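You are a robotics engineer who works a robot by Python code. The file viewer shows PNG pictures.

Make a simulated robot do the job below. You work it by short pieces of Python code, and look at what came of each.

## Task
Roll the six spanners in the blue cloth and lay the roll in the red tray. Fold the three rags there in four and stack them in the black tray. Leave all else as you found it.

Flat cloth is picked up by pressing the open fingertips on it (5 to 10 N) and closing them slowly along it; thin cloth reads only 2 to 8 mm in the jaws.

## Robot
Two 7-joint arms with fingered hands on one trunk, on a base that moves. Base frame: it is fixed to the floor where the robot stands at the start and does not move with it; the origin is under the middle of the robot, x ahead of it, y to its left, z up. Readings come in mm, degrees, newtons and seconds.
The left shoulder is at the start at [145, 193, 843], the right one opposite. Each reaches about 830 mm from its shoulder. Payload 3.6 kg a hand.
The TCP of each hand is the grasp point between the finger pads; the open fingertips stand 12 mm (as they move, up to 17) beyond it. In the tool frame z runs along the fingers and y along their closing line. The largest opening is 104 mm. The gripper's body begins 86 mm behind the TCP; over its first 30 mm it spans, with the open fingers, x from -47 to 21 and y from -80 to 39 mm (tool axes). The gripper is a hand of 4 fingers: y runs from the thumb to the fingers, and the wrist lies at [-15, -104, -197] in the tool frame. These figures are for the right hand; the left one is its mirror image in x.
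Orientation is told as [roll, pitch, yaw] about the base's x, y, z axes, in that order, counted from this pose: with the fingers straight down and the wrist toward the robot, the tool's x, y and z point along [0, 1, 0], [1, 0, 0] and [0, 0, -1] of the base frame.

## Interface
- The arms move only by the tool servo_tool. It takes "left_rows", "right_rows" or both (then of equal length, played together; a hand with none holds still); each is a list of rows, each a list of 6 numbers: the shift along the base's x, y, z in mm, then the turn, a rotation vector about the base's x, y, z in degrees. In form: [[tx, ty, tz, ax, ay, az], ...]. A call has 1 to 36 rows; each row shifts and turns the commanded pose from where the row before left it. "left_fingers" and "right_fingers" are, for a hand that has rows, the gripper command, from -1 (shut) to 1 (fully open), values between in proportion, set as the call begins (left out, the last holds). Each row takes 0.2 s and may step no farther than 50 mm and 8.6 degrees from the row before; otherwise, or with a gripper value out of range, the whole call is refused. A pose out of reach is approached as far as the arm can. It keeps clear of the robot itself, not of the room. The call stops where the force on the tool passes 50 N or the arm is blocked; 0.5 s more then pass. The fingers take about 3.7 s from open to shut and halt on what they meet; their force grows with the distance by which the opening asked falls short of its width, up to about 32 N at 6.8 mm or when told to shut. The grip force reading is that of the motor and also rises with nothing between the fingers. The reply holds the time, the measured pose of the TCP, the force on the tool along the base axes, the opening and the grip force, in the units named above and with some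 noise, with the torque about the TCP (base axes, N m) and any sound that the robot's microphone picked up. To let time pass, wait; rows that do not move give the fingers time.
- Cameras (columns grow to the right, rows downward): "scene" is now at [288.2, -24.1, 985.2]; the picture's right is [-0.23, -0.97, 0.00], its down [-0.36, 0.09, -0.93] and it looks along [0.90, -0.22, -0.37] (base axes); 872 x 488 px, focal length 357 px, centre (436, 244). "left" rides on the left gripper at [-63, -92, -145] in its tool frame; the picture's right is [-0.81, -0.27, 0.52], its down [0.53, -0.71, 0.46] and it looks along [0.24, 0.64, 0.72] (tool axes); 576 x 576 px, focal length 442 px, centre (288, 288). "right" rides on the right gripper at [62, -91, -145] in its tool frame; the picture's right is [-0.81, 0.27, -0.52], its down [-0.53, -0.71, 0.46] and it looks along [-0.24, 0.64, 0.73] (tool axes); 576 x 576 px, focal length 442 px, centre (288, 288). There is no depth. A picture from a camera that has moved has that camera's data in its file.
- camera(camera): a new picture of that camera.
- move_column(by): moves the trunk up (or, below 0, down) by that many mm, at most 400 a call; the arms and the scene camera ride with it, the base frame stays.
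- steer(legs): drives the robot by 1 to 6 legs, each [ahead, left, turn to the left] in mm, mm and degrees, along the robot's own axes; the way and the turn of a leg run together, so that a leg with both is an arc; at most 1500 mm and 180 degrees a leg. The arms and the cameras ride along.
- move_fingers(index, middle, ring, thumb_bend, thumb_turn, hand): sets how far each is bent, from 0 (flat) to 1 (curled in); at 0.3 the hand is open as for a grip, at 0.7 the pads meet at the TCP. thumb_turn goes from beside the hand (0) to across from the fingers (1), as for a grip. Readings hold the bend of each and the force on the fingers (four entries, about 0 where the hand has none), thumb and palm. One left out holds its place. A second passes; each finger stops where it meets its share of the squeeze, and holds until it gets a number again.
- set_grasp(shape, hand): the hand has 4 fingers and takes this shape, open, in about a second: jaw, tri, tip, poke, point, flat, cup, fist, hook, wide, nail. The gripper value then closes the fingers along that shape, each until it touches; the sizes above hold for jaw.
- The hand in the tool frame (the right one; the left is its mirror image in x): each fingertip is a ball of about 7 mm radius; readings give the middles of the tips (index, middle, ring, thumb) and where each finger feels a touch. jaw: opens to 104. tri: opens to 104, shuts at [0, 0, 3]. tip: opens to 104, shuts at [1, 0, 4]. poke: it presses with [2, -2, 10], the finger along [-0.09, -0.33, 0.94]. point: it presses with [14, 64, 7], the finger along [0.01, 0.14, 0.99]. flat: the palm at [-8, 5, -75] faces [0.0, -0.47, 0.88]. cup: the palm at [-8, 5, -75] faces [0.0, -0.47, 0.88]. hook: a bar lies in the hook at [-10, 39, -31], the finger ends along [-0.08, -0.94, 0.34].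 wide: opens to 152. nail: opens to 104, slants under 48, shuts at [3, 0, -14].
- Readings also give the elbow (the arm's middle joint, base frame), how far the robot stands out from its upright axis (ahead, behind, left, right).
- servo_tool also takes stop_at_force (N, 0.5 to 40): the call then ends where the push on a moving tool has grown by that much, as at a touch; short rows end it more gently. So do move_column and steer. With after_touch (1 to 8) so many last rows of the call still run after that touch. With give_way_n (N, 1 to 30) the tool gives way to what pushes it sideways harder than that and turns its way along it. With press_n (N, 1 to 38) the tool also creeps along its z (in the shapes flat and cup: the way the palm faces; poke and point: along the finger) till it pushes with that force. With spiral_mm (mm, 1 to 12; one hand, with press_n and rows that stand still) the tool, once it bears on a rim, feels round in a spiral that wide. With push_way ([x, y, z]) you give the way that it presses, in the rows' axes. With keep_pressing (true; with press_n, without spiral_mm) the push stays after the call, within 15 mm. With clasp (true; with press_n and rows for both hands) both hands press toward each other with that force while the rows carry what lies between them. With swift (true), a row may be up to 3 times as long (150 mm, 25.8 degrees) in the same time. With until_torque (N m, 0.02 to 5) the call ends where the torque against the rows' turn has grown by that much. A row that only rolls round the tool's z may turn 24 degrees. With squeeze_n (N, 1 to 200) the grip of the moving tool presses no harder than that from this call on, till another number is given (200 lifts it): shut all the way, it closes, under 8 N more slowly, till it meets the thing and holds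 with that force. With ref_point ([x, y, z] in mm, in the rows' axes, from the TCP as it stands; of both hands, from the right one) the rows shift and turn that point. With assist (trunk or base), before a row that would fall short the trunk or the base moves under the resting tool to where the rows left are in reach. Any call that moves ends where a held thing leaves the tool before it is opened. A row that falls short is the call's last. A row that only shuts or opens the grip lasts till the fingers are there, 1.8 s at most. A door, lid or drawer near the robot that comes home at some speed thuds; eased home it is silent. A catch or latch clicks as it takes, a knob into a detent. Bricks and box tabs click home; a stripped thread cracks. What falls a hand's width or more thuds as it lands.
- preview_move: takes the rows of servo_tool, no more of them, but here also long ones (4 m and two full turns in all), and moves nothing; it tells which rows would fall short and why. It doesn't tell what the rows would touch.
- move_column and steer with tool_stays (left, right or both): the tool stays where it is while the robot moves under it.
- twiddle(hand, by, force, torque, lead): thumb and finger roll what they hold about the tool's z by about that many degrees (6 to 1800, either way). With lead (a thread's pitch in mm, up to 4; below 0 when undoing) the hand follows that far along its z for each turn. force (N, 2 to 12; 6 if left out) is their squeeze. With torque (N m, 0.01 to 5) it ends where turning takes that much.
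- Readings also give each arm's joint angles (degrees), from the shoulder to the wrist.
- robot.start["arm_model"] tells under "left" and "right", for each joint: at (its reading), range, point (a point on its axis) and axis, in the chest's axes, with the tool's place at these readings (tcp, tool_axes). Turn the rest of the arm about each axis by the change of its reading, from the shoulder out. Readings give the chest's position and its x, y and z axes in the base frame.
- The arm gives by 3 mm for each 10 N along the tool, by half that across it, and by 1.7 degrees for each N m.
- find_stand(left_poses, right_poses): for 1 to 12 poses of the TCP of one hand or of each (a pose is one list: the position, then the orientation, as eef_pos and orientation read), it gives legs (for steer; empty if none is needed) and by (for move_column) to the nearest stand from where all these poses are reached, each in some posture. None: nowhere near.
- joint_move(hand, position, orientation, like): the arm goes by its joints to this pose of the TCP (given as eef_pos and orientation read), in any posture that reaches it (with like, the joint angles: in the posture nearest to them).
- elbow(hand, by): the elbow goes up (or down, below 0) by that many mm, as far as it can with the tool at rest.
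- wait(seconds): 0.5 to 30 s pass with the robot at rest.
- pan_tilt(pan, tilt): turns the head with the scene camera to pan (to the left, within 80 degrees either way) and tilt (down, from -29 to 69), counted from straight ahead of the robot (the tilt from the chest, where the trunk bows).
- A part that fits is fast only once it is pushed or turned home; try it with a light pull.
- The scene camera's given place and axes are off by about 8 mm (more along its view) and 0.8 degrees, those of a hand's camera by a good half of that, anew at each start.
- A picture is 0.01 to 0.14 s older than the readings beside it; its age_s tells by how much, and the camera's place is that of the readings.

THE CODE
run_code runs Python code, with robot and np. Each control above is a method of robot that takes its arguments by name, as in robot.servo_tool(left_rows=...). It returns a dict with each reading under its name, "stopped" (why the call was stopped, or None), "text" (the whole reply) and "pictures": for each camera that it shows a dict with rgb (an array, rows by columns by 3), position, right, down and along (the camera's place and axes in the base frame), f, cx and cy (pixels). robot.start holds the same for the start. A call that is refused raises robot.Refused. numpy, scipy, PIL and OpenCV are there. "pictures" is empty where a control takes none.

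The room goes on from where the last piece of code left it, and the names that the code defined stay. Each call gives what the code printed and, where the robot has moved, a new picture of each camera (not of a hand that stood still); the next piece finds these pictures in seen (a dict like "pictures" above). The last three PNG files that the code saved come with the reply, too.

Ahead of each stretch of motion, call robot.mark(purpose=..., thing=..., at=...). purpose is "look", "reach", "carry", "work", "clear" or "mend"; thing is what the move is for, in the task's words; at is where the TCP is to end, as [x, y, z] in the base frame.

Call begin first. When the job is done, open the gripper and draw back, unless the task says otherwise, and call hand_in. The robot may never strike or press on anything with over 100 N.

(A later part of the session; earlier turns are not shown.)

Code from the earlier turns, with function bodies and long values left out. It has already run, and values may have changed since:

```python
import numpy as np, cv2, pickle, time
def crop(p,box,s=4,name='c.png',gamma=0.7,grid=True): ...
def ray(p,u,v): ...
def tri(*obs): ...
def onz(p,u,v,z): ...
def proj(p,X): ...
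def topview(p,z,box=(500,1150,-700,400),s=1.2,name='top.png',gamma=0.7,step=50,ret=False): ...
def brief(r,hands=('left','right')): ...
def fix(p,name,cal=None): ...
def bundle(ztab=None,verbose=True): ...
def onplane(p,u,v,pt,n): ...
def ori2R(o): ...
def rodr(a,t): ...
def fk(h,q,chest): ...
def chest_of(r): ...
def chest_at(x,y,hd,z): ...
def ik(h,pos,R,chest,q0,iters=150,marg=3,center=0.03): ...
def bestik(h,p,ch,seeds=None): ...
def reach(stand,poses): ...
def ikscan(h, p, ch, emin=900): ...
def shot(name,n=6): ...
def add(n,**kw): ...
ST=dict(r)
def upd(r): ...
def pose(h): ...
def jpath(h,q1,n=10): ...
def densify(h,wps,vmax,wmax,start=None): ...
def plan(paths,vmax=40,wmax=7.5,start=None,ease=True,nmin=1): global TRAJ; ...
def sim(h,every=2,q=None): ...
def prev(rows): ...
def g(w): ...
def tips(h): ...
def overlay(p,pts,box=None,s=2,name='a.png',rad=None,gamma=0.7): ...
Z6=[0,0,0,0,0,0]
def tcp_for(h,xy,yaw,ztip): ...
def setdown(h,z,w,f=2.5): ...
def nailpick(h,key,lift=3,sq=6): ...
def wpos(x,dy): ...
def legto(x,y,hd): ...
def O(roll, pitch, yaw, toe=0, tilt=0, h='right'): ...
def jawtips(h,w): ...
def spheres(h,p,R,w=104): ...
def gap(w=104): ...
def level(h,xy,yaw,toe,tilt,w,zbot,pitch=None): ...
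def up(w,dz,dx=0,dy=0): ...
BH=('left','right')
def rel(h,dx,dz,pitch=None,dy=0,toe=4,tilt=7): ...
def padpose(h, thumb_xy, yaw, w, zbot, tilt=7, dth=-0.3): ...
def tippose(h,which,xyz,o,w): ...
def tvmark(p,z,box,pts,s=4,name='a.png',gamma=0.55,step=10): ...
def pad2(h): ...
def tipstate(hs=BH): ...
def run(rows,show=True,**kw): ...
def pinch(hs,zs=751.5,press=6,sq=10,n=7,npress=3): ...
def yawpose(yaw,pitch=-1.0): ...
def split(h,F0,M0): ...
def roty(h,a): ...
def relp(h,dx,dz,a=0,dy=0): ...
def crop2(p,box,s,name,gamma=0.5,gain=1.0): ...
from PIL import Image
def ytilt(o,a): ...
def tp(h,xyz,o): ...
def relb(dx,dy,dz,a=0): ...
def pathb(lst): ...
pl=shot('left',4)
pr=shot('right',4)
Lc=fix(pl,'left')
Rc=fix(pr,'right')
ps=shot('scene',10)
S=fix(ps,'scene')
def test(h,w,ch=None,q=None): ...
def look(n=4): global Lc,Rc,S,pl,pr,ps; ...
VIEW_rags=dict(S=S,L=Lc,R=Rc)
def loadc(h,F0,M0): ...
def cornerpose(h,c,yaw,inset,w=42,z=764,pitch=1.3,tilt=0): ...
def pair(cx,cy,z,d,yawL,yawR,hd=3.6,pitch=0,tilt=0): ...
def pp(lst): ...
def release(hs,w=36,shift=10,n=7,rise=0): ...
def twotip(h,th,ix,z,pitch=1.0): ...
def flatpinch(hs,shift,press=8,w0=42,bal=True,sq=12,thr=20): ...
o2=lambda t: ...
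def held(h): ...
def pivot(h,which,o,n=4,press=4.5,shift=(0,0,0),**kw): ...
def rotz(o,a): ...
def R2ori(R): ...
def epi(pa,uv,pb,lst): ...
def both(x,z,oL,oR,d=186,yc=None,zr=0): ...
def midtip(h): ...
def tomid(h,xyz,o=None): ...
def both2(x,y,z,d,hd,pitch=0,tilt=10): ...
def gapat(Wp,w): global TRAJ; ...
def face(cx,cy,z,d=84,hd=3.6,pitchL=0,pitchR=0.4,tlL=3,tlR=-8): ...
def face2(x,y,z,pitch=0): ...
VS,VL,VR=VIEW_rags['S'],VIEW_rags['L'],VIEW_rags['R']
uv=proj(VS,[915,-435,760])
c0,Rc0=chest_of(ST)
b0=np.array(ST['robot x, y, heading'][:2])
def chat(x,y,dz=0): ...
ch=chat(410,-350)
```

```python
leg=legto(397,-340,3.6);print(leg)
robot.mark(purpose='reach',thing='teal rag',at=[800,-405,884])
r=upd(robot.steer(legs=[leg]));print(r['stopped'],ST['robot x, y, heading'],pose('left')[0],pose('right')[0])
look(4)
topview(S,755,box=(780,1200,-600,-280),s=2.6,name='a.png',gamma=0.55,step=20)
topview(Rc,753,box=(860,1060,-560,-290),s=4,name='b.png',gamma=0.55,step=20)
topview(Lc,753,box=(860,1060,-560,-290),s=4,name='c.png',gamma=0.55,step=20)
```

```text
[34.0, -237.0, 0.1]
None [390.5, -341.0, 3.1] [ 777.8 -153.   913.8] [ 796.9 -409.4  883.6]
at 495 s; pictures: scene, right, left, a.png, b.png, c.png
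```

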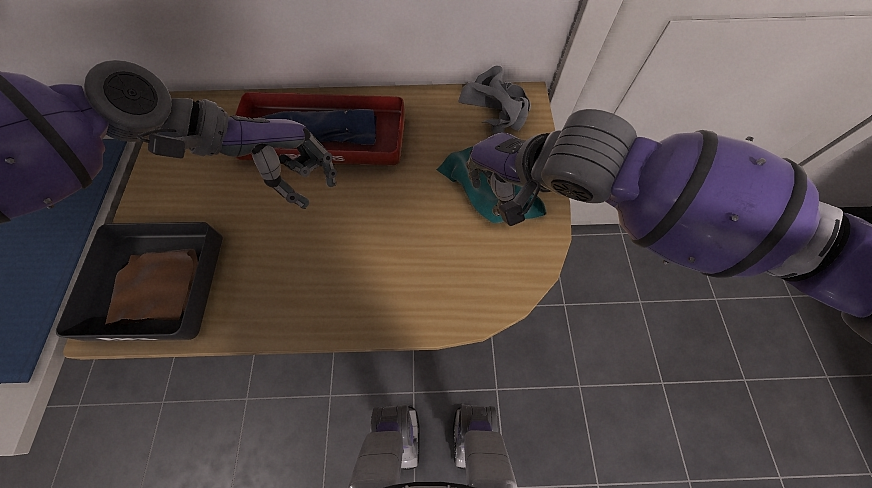

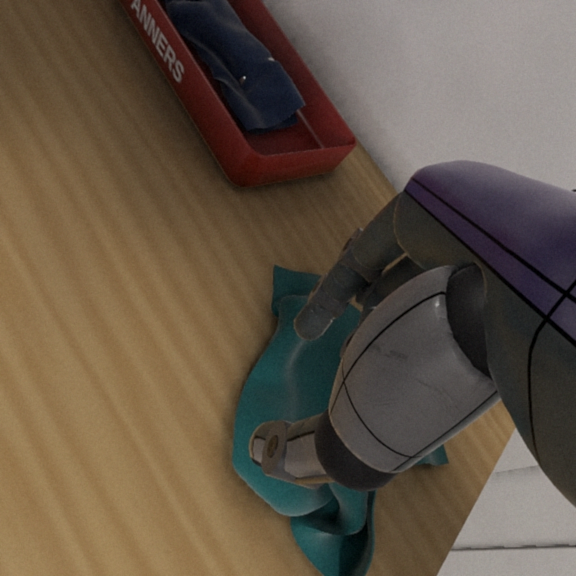

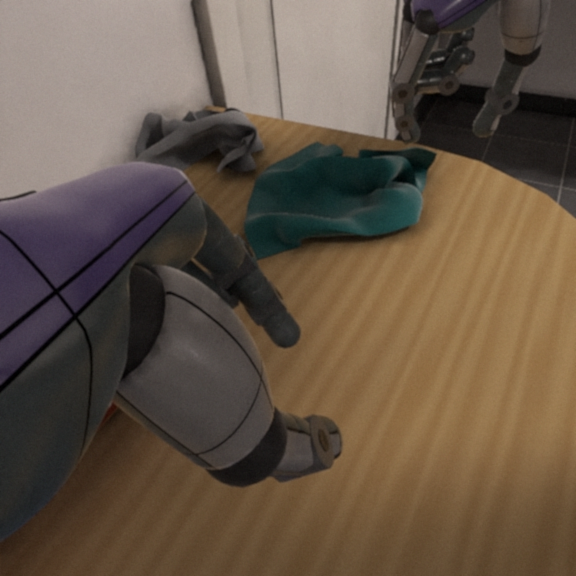

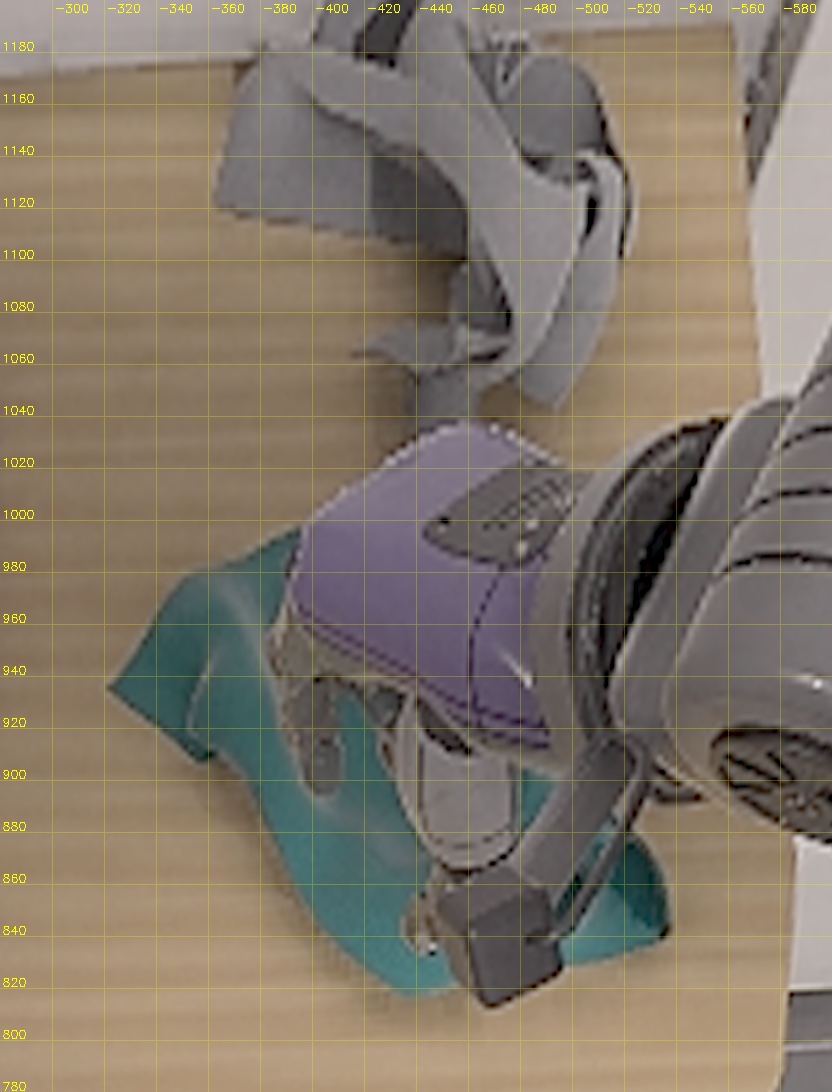

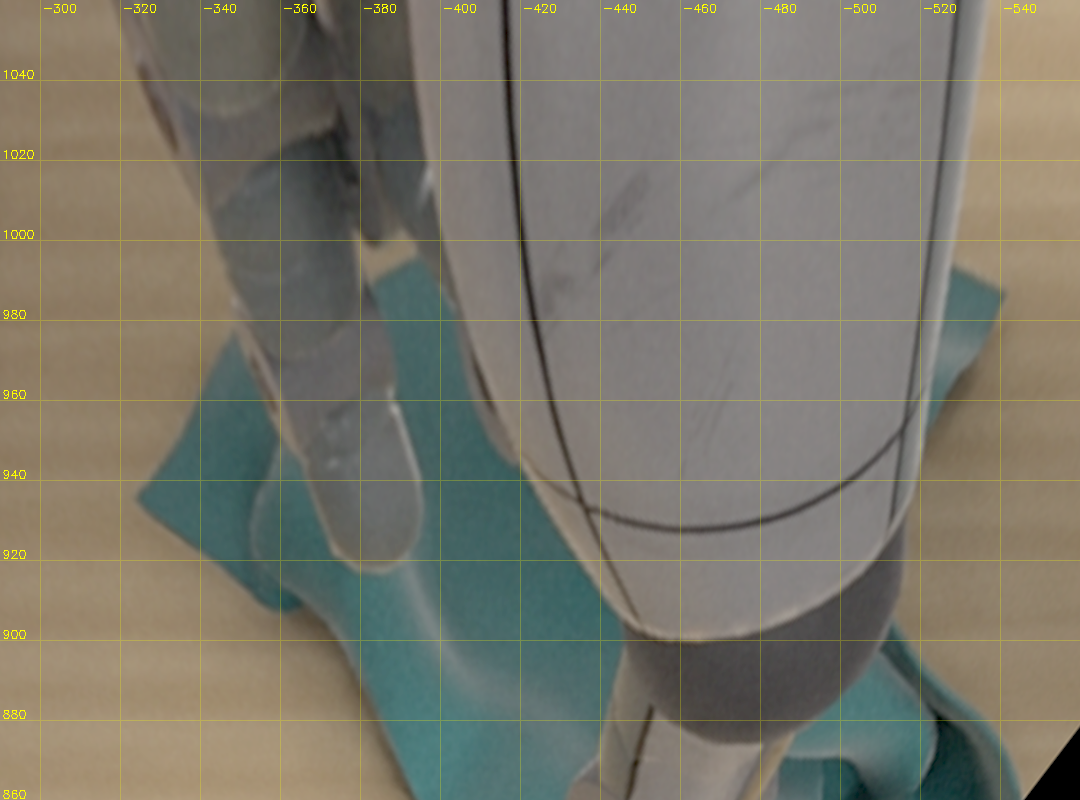

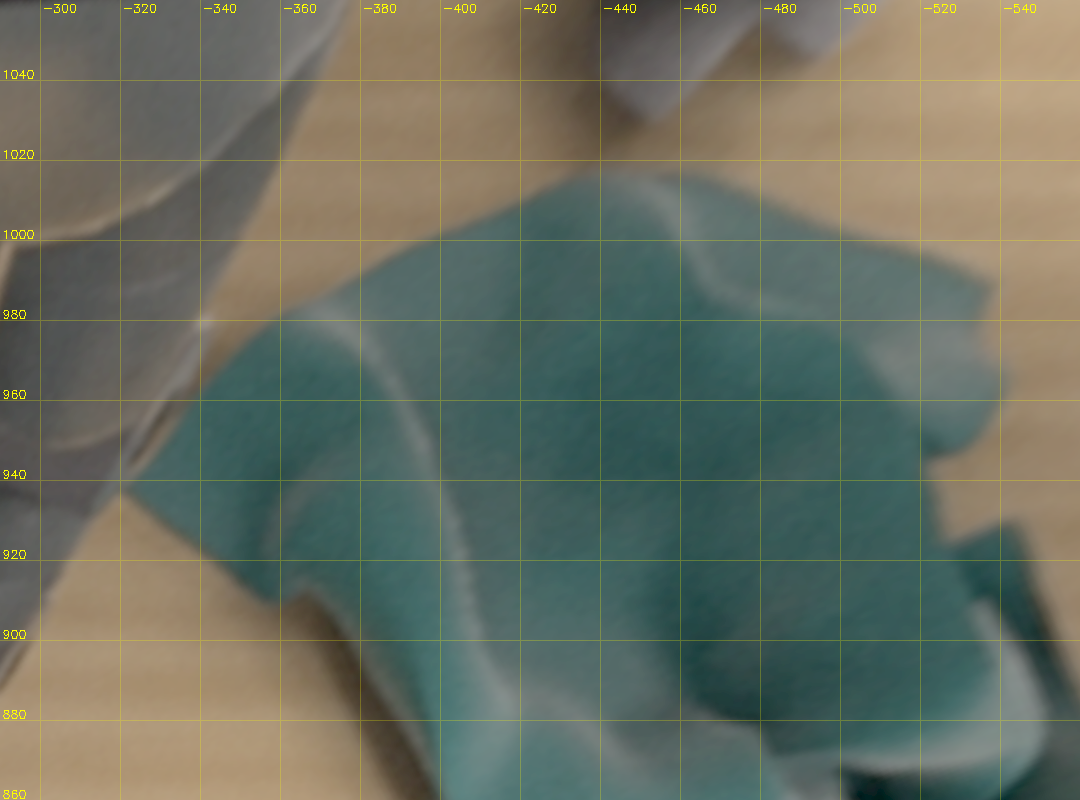

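```python
def twot(h,th,ix,z,pitch,tilt):
    th=np.array(th,float);ix=np.array(ix,float);d=ix-th;D=np.linalg.norm(d);yaw=np.degrees(np.arctan2(d[1],d[0]))
    return tippose(h,'thumb',[th[0],th[1],z],O(0,pitch,yaw,0,tilt,h),D-15),D-15
TL,wL=twot('left',[938,-338],[973,-383],766,0.0,-16);TR,wR=twot('right',[980,-525],[995,-470],766,0.3,-22);print(TL,wL,TR,wR)
WL=[[860,-265,885]+O(0,0,-47,0,4,'left'),up(TL,58,-14,14),up(TL,18),TL]
WR=[[895,-465,870]+O(0,0,56,0,-12),up(TR,58,-16,2),up(TR,18),TR]
rows=plan({'left':WL,'right':WR},vmax=28);gap(44);prev(rows);sim('left',5);sim('right',5)
```

```text
[np.float64(954.8472751259823), np.float64(-361.0076749020138), np.float64(768.883785087815), np.float64(15.999999999999996), np.float64(0.0), np.float64(-52.12501634890181)] 42.0087712549569 [np.float64(986.4195085953811), np.float64(-497.1906294980067), np.float64(768.6322655026975), np.float64(-22.0), np.float64(0.30000000000000676), np.float64(74.74488129694222)] 42.0087712549569
min gap between hands 29 mm at row 11, end 29
preview: 12 rows: every row is in reach
left fingertips at the last pose, as now bent (base frame): [[971.0, -380.0, 765.0], [949.0, -361.0, 818.0], [958.0, -351.0, 829.0], [940.0, -341.0, 766.0]]
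right fingertips at the last pose, as now bent (base frame): [[995.0, -471.0, 765.0], [976.0, -498.0, 815.0], [987.0, -505.0, 829.0], [980.0, -525.0, 766.0]]
5 tcp [ 857. -261.  887.] e0 [ 69.  40. -81.  94.  65. -42.   6.] wr [ 808. -163. 1082.] el [ 614.   40. 1149.]
10 tcp [ 948. -354.  813.] e0 [ 66.  10. -83.  60.  39. -36.   4.] wr [ 852. -296. 1007.] el [ 658. -107. 1108.]
12 tcp [ 955. -361.  769.] e0 [ 64.   2. -83.  43.  44. -27.  -5.] wr [ 859. -303.  963.] el [ 652. -151. 1096.]
5 tcp [ 892. -463.  871.] e0 [ 58.  47. -70.  96.  51. -41.  -5.] wr [ 811. -535. 1067.] el [ 611. -733. 1135.]
10 tcp [ 978. -496.  814.] e0 [ 61.  35. -70.  60.  91. -32. -74.] wr [ 893. -580. 1003.] el [ 646. -676. 1118.]
12 tcp [ 986. -497.  769.] e0 [ 58.  25. -62.  42.  98. -33. -93.] wr [ 901. -581.  958.] el [ 651. -631. 1095.]
at 495 s; pictures: scene
```

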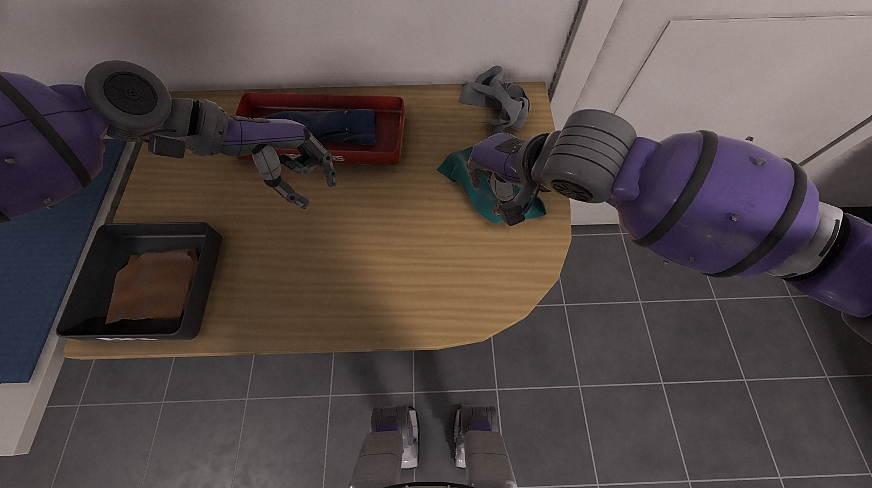

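```python
robot.mark(purpose='reach',thing='teal rag corners',at=[round(v) for v in TL[:3]])
run(rows,left_fingers=g(42),right_fingers=g(42));tipstate();print(tips('left')[[0,3]].round(1),tips('right')[[0,3]].round(1))
look(3)
tvmark(Lc,755,(880,1040,-430,-290),tips('left')[[0,3]],s=6,name='a.png',step=20)
tvmark(Rc,755,(900,1060,-570,-430),tips('right')[[0,3]],s=6,name='b.png',step=20);
```

```text
stopped: None clock 497.8
  left pos [955.0, -362.1, 769.6] ori [15.9, 0.0, -51.9] F [0.1, 0.3, 0.1] w 41.4 gf 0.1 ff [0.0, 0.0, 0.1, 0.0, 0.0, 0.1] q [66.0, 2.5, -88.7, 42.9, 46.3, -25.4, -1.1]
  right pos [986.3, -497.3, 769.1] ori [-22.1, 0.1, 74.5] F [0.6, 0.0, -0.7] w 42.0 gf 0.1 ff [0.0, 0.0, 0.0, 0.1, 0.0, 0.0] q [58.7, 26.0, -64.3, 42.6, 99.1, -32.4, -92.0]
   left w 41.4 gf 0.1 d 57.7 [ 0.1 28.3  3.9] [  0.1 -29.4   2.7] z [765.9 767. ] F [0.1, 0.3, 0.1]
   right w 42.0 gf 0.1 d 56.9 [-0.5 27.5  3.5] [ -0.3 -29.4   2.8] z [766.  766.7] F [0.6, 0.0, -0.7]
[[ 973.4 -383.7  765.9]
 [ 937.5 -338.4  767. ]] [[ 995.4 -471.3  766. ]
 [ 979.7 -526.   766.7]]
at 498 s; pictures: scene, right, left, a.png, b.png
```

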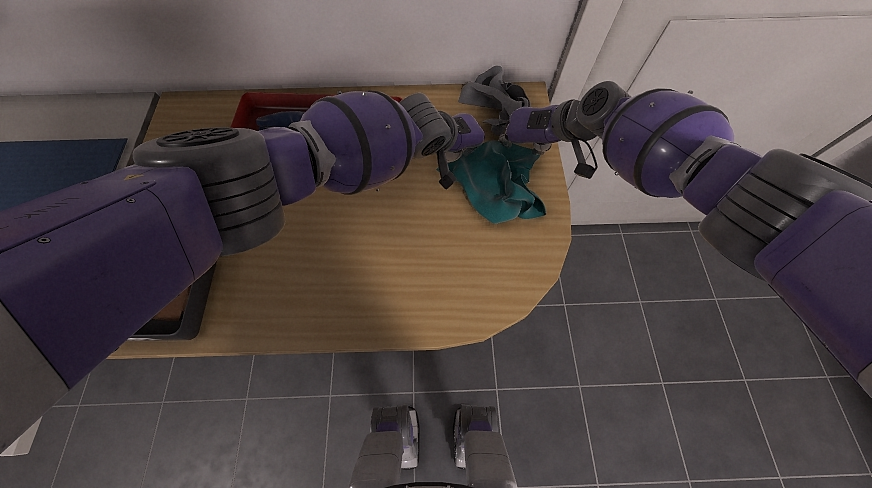

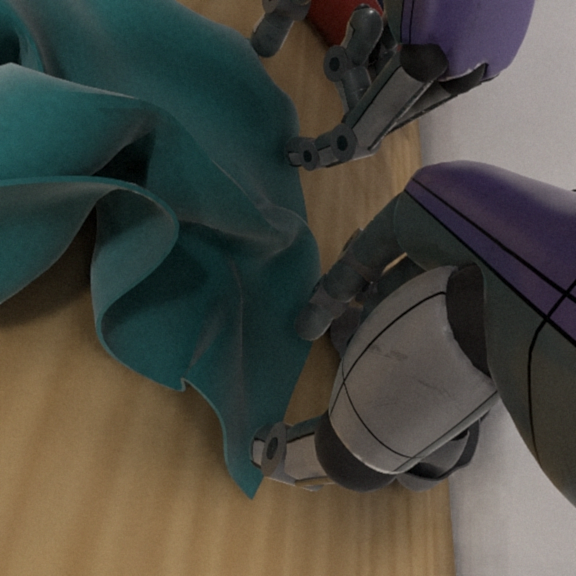

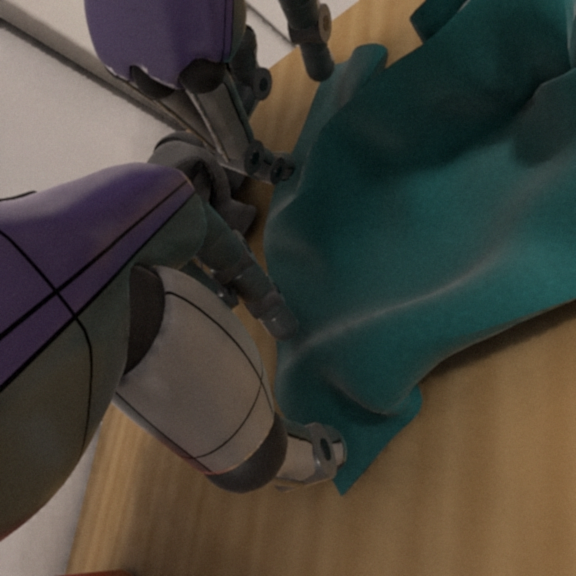

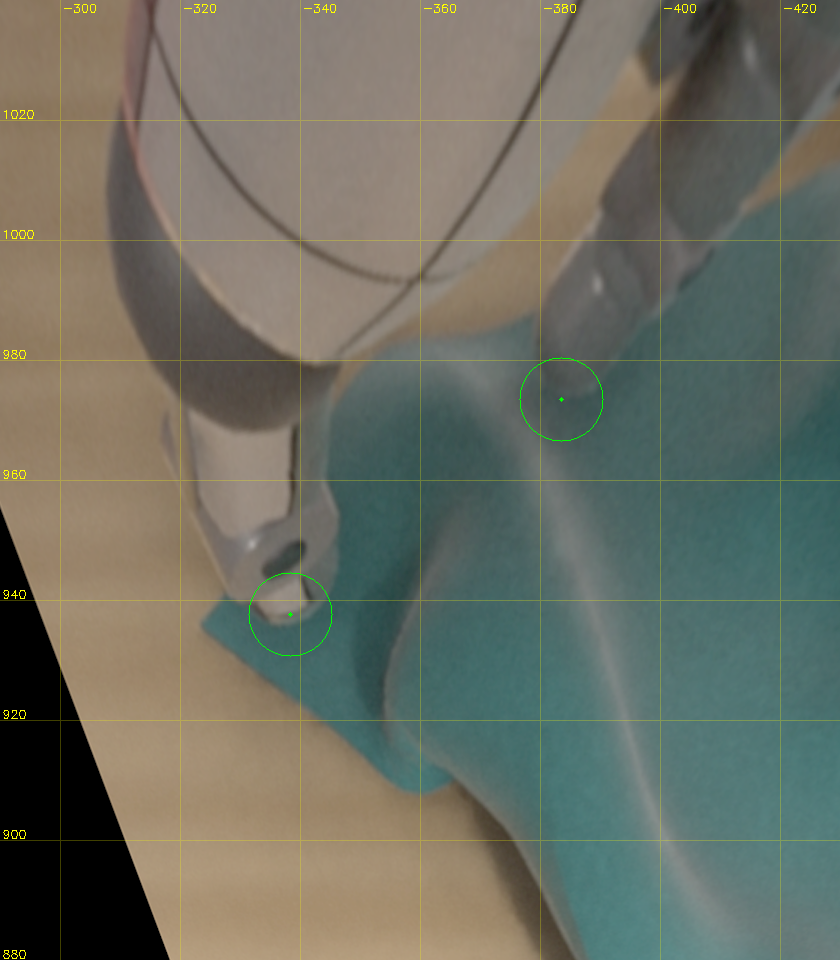

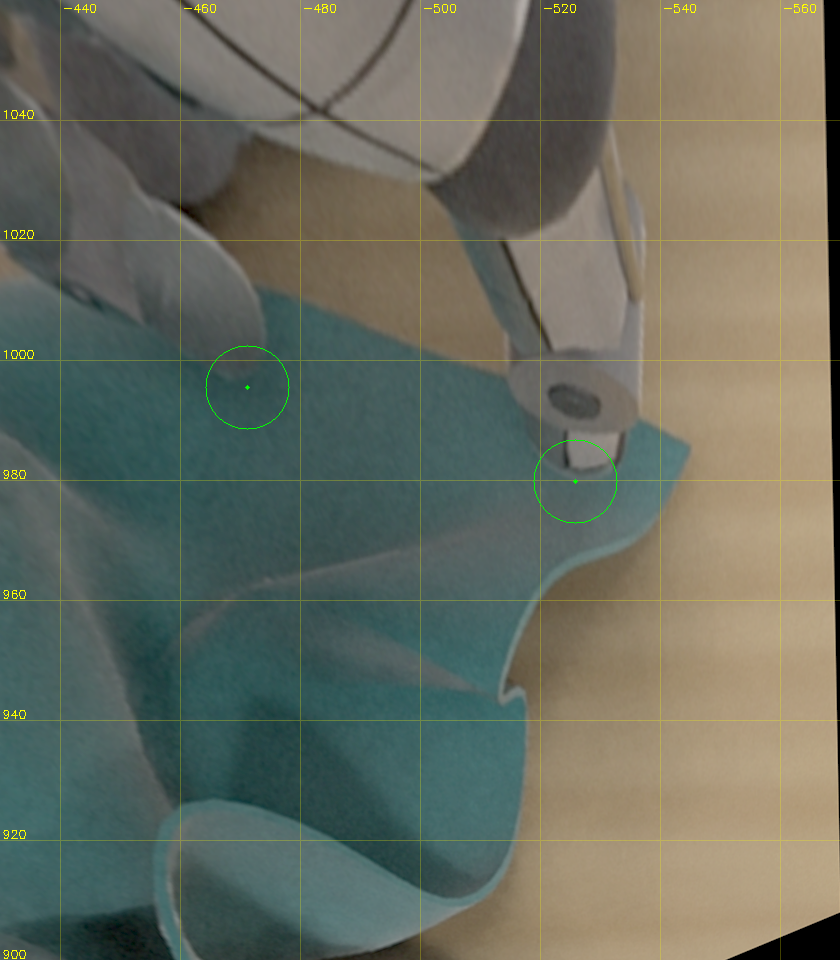

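```python
def flatpinch(hs,shift,press=8,w0=42,bal=True,sq=12,thr=22,dz=0,**kw):
    Z={h:(np.array(ST[h+'_wrist_force']),np.array(ST[h+'_moment'])) for h in hs}
    run({h+'_rows':[[0,0,dz,0,0,0]]+[Z6]*2 for h in hs},press_n=press,show=False,**kw)
    c={h:loadc(h,*Z[h]) for h in hs};print('   load',{h:(round(v[0]),round(float(v[1]),1)) for h,v in c.items()})
    if bal and any(abs(v[0])>thr or v[1]<press-3 for v in c.values()):
        run({h+'_rows':[[0,0,0]+list(c[h][2]*(np.clip(c[h][0]/36,-0.9,0.9) if abs(c[h][0])>13 and c[h][1]>3 else 0)),Z6] for h in hs},press_n=press,show=False,**kw)
        c={h:loadc(h,*Z[h]) for h in hs};print('   load',{h:(round(v[0]),round(float(v[1]),1)) for h,v in c.items()})
    tipstate(hs)
    n=int(np.ceil((w0-10)/28/0.2))+1
    rows={}
    for h in hs:
        y=pose(h)[1][:,1].copy();y[2]=0;y/=np.linalg.norm(y);s=shift[h] if isinstance(shift,dict) else shift
        rows[h+'_rows']=[list(y*s/n)+[0,0,0]]*n
    run(rows,press_n=press,squeeze_n=25,show=False,**{h+'_fingers':g(10) for h in hs},**kw);tipstate(hs)
    run({h+'_rows':[Z6]*2 for h in hs},press_n=max(3,press-3),squeeze_n=sq,show=False,**{h+'_fingers':-1 for h in hs},**kw);tipstate(hs)
robot.mark(purpose='work',thing='teal rag corners',at=[961,-369,761])
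flatpinch(BH,shift=10,press=8,w0=42,push_way=[0,0,-1])
print(held('left'),held('right'),midtip('left'),midtip('right'))
```

```text
load {'left': (-3, 7.4), 'right': (-11, 10.5)}
   left w 42.0 gf 0.1 d 57.3 [ 0.1 28.3  3.9] [  1. -29.   3.] z [758.8 759.8] F [-0.1, 1.0, 7.5]
   right w 43.0 gf 0.0 d 55.9 [ 0.  26.2  3.9] [ -1.2 -29.7   3.5] z [757.7 758.8] F [-2.7, -0.2, 9.8]
   left w 9.9 gf 5.9 d 15.6 [-2.   7.1  3. ] [ 0.  -8.2  0.9] z [758.8 761.3] F [-2.5, -0.1, 10.1]
   right w 10.3 gf 3.9 d 16.4 [1.6 8.1 3.7] [-0.8 -7.9  0.8] z [757.3 760.9] F [-0.1, 0.5, 8.8]
   left w 6.1 gf 11.6 d 15.2 [-1.4  7.1  3.1] [ 0.6 -8.   2.4] z [759.3 760.4] F [-0.7, -0.7, 3.9]
   right w 7.3 gf 12.1 d 15.4 [2.7 6.6 2.4] [ 0.1 -8.6  1.8] z [758.2 759.7] F [0.1, 1.6, 5.1]
True True [ 961.52799    -370.8201111   759.84537744] [ 988.95360824 -487.52626664  758.92407941]
at 502 s; pictures: scene, right, left
```

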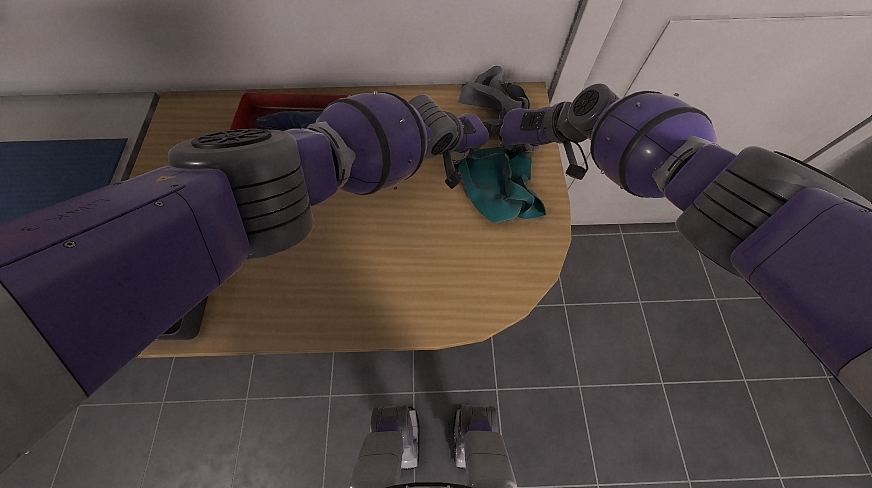

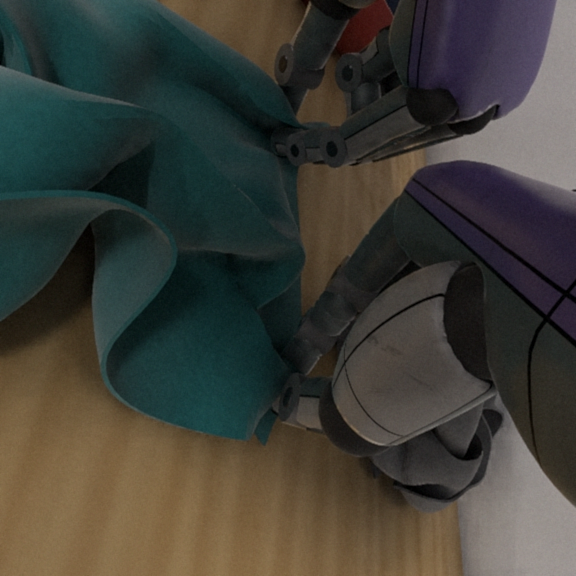

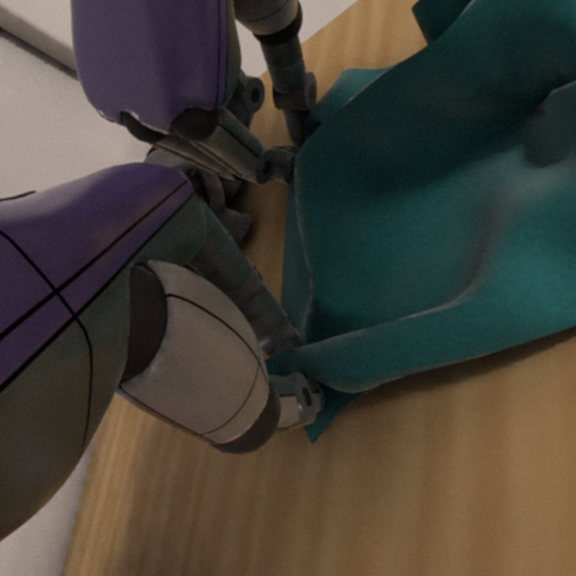

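```python
def fpair(x,y,z,d,hd,tilt,pitch=0,toeL=8,toeR=8,tiltR=None):
    v=np.array([-np.sin(np.radians(hd)),np.cos(np.radians(hd))])*d/2
    return {'left':[x+v[0],y+v[1],z]+O(0,pitch,hd-90+toeL,0,tilt,'left'),'right':[x-v[0],y-v[1],z]+O(0,pitch,hd+90-toeR,0,tilt if tiltR is None else tiltR,'right')}
pL=pose('left')[0];pR=pose('right')[0];c=(pL+pR)/2;print(pL,pR,np.linalg.norm(pL-pR))
W=pp([fpair(c[0]-4,c[1],800,123,12,-16,0,26,26,-21),fpair(c[0]-45,c[1]+8,900,128,10,-12,-4,18,18,-15),fpair(835,-380,1000,132,6,-3,-6,10,10),fpair(740,-325,1035,132,3.6,6,-6,8,8),fpair(672,-305,1030,132,3.6,12,-6,8,8)])
rows=plan(W,vmax=24);gap(10);prev(rows);sim('left',6);sim('right',6)
```

```text
[ 961.5 -371.4  762.6] [ 989.7 -486.7  761.4] 118.70454919673469
min gap between hands 8 mm at row 0, end 43
preview: 21 rows: every row is in reach
left fingertips at the last pose, as now bent (base frame): [[668.0, -245.0, 1026.0], [686.0, -226.0, 1083.0], [703.0, -220.0, 1086.0], [667.0, -229.0, 1025.0]]
right fingertips at the last pose, as now bent (base frame): [[673.0, -366.0, 1026.0], [695.0, -381.0, 1082.0], [713.0, -384.0, 1085.0], [674.0, -381.0, 1025.0]]
6 tcp [ 926. -360.  888.] e0 [ 71.  20. -82.  78.  52. -40.  -4.] wr [ 845. -273. 1077.] el [ 662.  -56. 1136.]
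12 tcp [ 840. -321.  992.] e0 [ 76.  38. -75. 104.  76. -50. -17.] wr [ 804. -202. 1179.] el [ 635.   33. 1176.]
18 tcp [ 726. -256. 1035.] e0 [ 72.  56. -68. 122.  96. -57. -23.] wr [ 739. -126. 1217.] el [ 566.  105. 1200.]
21 tcp [ 668. -239. 1030.] e0 [ 67.  64. -67. 130. 100. -56. -23.] wr [ 698. -107. 1208.] el [ 528.  128. 1206.]
6 tcp [ 949. -485.  888.] e0 [ 62.  42. -62.  73.  93. -46. -71.] wr [ 893. -594. 1075.] el [ 635. -710. 1137.]
12 tcp [ 855. -451.  992.] e0 [ 65.  52. -59.  99.  96. -60. -50.] wr [ 845. -575. 1179.] el [ 617. -753. 1173.]
18 tcp [ 734. -387. 1035.] e0 [ 66.  53. -61. 121.  94. -62. -23.] wr [ 763. -514. 1217.] el [ 614. -759. 1179.]
21 tcp [ 676. -371. 1030.] e0 [ 64.  54. -63. 130.  91. -60. -15.] wr [ 722. -498. 1208.] el [ 606. -761. 1172.]
at 502 s; pictures: scene
```

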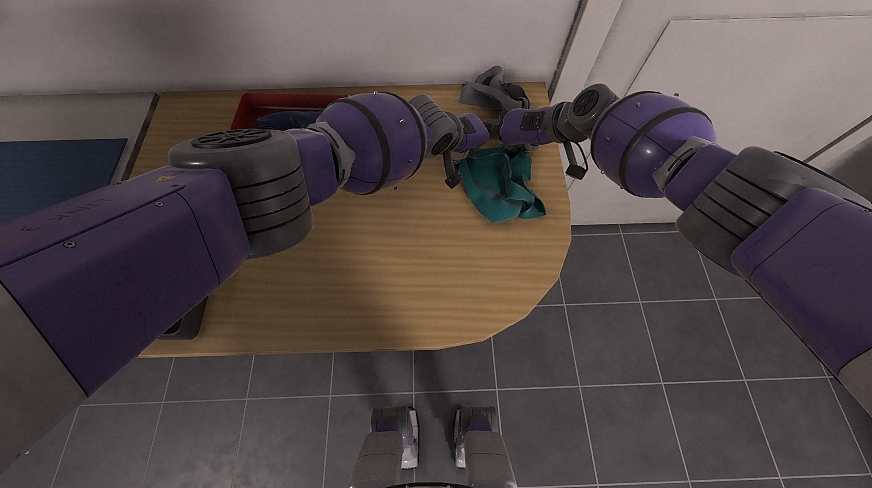

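```python
robot.mark(purpose='carry',thing='teal rag',at=[668,-239,1030])
run(rows);tipstate()
look(1)
crop2(ps,(320,170,520,370),5,'a.png',gamma=0.55,gain=1.2)
```

```text
stopped: None clock 506.4
  left pos [667.2, -238.0, 1028.2] ori [-11.9, -5.7, -78.4] F [-0.5, -3.1, 0.3] w 4.0 gf 12.2 ff [0.0, 0.0, 0.0, 0.0, 0.1, 0.0] q [77.2, 65.6, -79.3, 130.3, 101.7, -50.9, -24.6]
  right pos [675.4, -371.8, 1028.0] ori [11.9, -5.8, 85.8] F [-0.4, 2.4, -0.2] w 6.1 gf 11.2 ff [0.1, 0.1, 0.0, 0.1, 0.0, 0.1] q [70.4, 55.8, -71.3, 129.6, 93.1, -55.4, -15.4]
   left w 4.0 gf 12.2 d 14.9 [-0.7  6.7  4.1] [ 0.6 -8.   2.4] z [1025.  1024.9] F [-0.5, -3.1, 0.3]
   right w 6.1 gf 11.2 d 15.4 [2.7 6.6 2.4] [ 0.1 -8.6  1.8] z [1026.9 1025.4] F [-0.4, 2.4, -0.2]
at 507 s; pictures: scene, right, left, a.png
```

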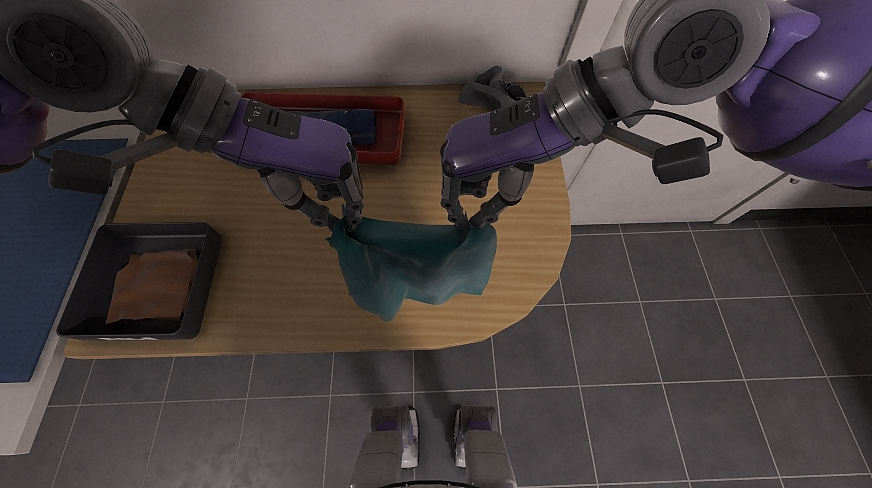

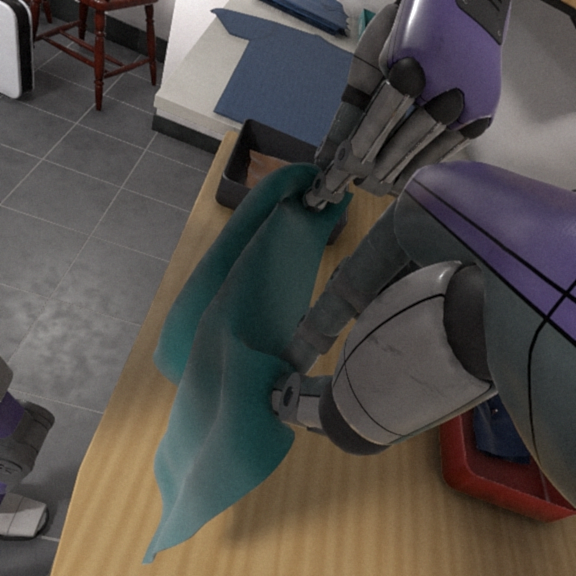

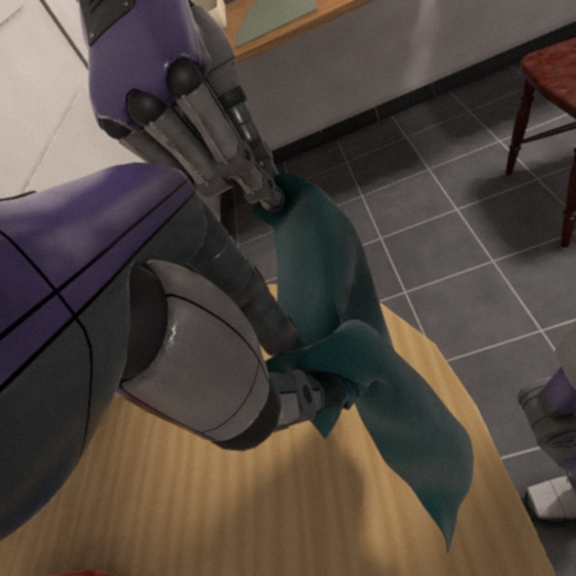

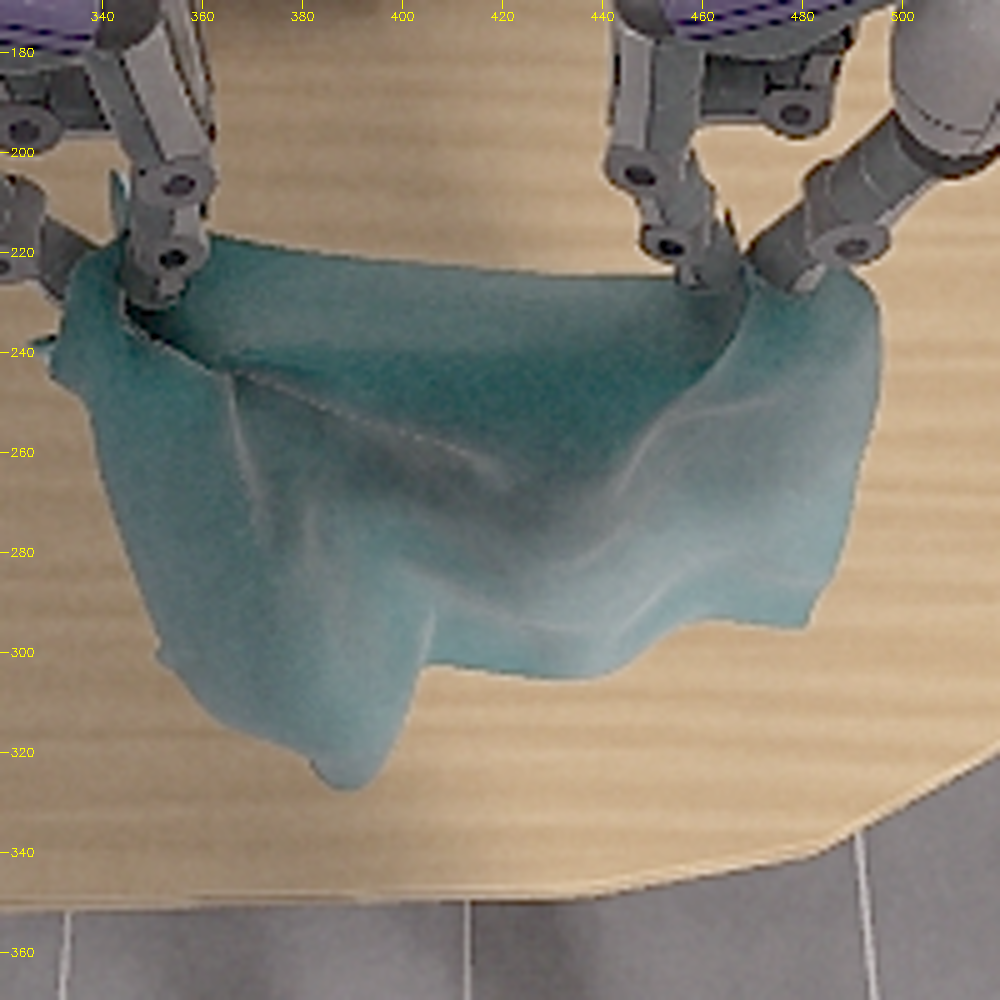

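```python
look(1)
crop2(ps,(320,170,520,370),5,'a.png',gamma=0.55,gain=1.2)
crop2(pl,(240,160,500,576),2.6,'b.png',gamma=0.55,gain=1.2)
crop2(pr,(120,140,380,576),2.5,'c.png',gamma=0.55,gain=1.2)
```

```text
at 510 s; pictures: a.png, b.png, c.png
```

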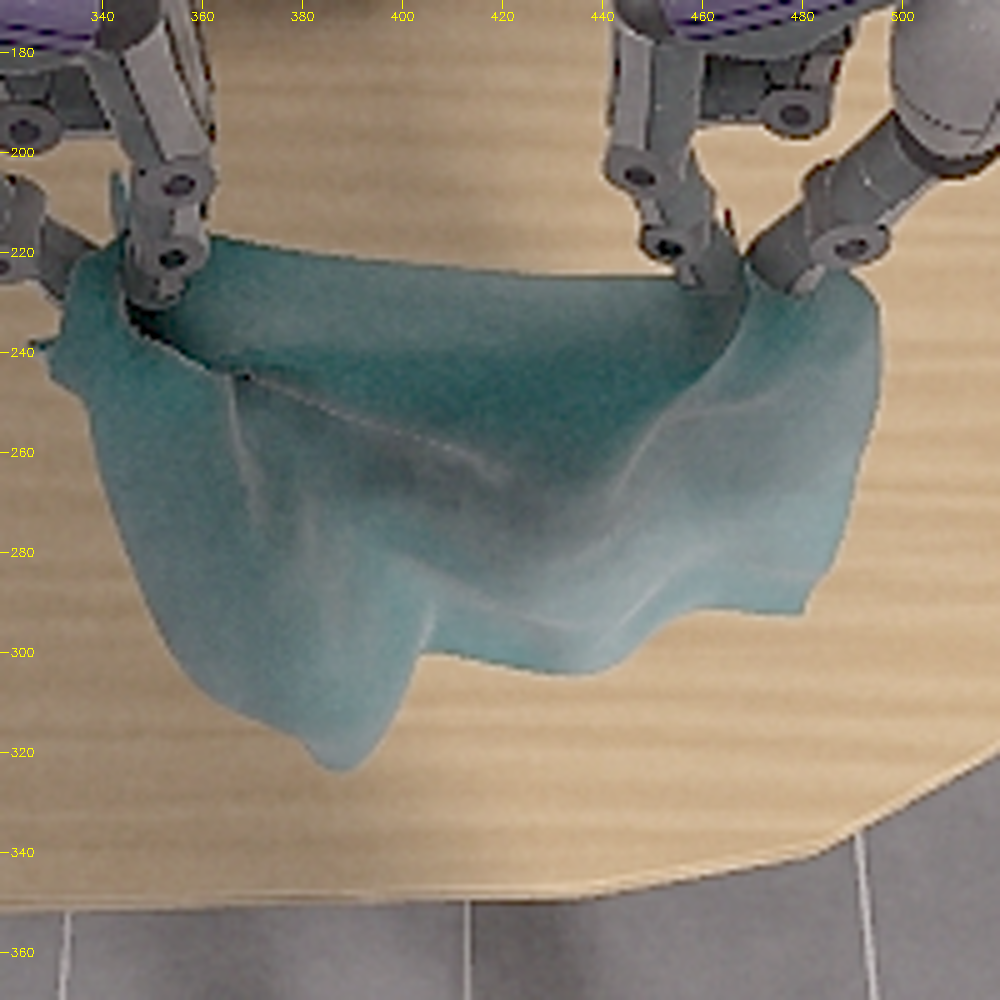

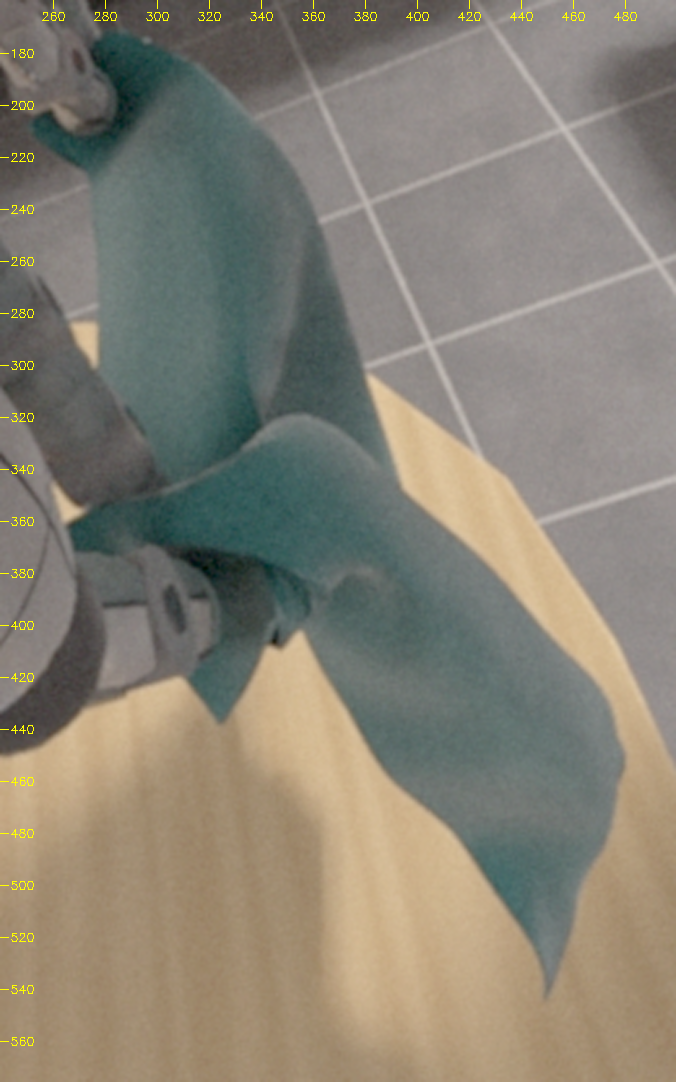

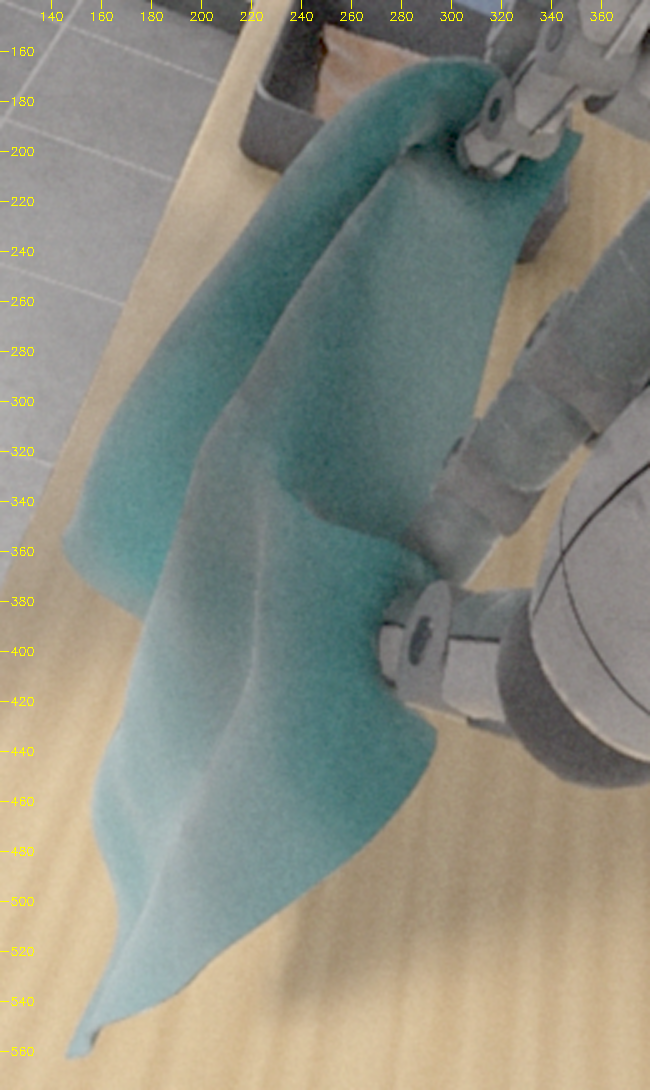

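```python
def lay(x,z,tilt,d=130): return fpair(x,-305+0.063*(x-672),z,d,3.6,tilt,-3 if z>850 else 0,6,6)
W=pp([lay(655,998,13),lay(690,945,7),lay(765,868,-3),lay(840,797,-10),lay(878,768,-12)])
rows=plan(W,vmax=20);gap(10);prev(rows)
robot.mark(purpose='work',thing='teal rag',at=[874,-227,768])
run(rows);tipstate()
look(4)
topview(S,752,box=(560,960,-500,-100),s=2.6,name='a.png',gamma=0.55,step=20)
```

```text
min gap between hands 30 mm at row 18, end 30
preview: 18 rows: every row is in reach
left fingertips at the last pose, as now bent (base frame): [[876.0, -233.0, 764.0], [870.0, -225.0, 827.0], [885.0, -221.0, 838.0], [875.0, -218.0, 766.0]]
right fingertips at the last pose, as now bent (base frame): [[881.0, -351.0, 764.0], [878.0, -359.0, 827.0], [893.0, -362.0, 836.0], [882.0, -366.0, 766.0]]
stopped: None clock 515.7
  left pos [874.9, -227.4, 767.8] ori [11.4, -0.2, -80.7] F [-0.3, -2.0, 0.0] w 4.0 gf 10.1 ff [0.1, 0.1, 0.0, 0.0, 0.0, 0.0] q [61.1, 30.4, -81.5, 64.6, 97.0, -34.1, -73.8]
  right pos [881.3, -357.3, 767.7] ori [-11.4, 0.2, 88.0] F [0.1, 1.9, -0.5] w 6.1 gf 11.3 ff [0.0, 0.1, 0.0, 0.0, 0.1, 0.0] q [59.0, 24.3, -76.9, 63.3, 86.4, -36.6, -67.0]
   left w 4.0 gf 10.1 d 14.9 [-0.6  6.7  4.4] [ 0.6 -8.   2.4] z [763.4 765.5] F [-0.3, -2.0, 0.0]
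   right w 6.1 gf 11.3 d 15.4 [2.7 6.6 2.4] [ 0.1 -8.6  1.8] z [764.8 765.9] F [0.1, 1.9, -0.5]
at 516 s; pictures: scene, right, left, a.png
```

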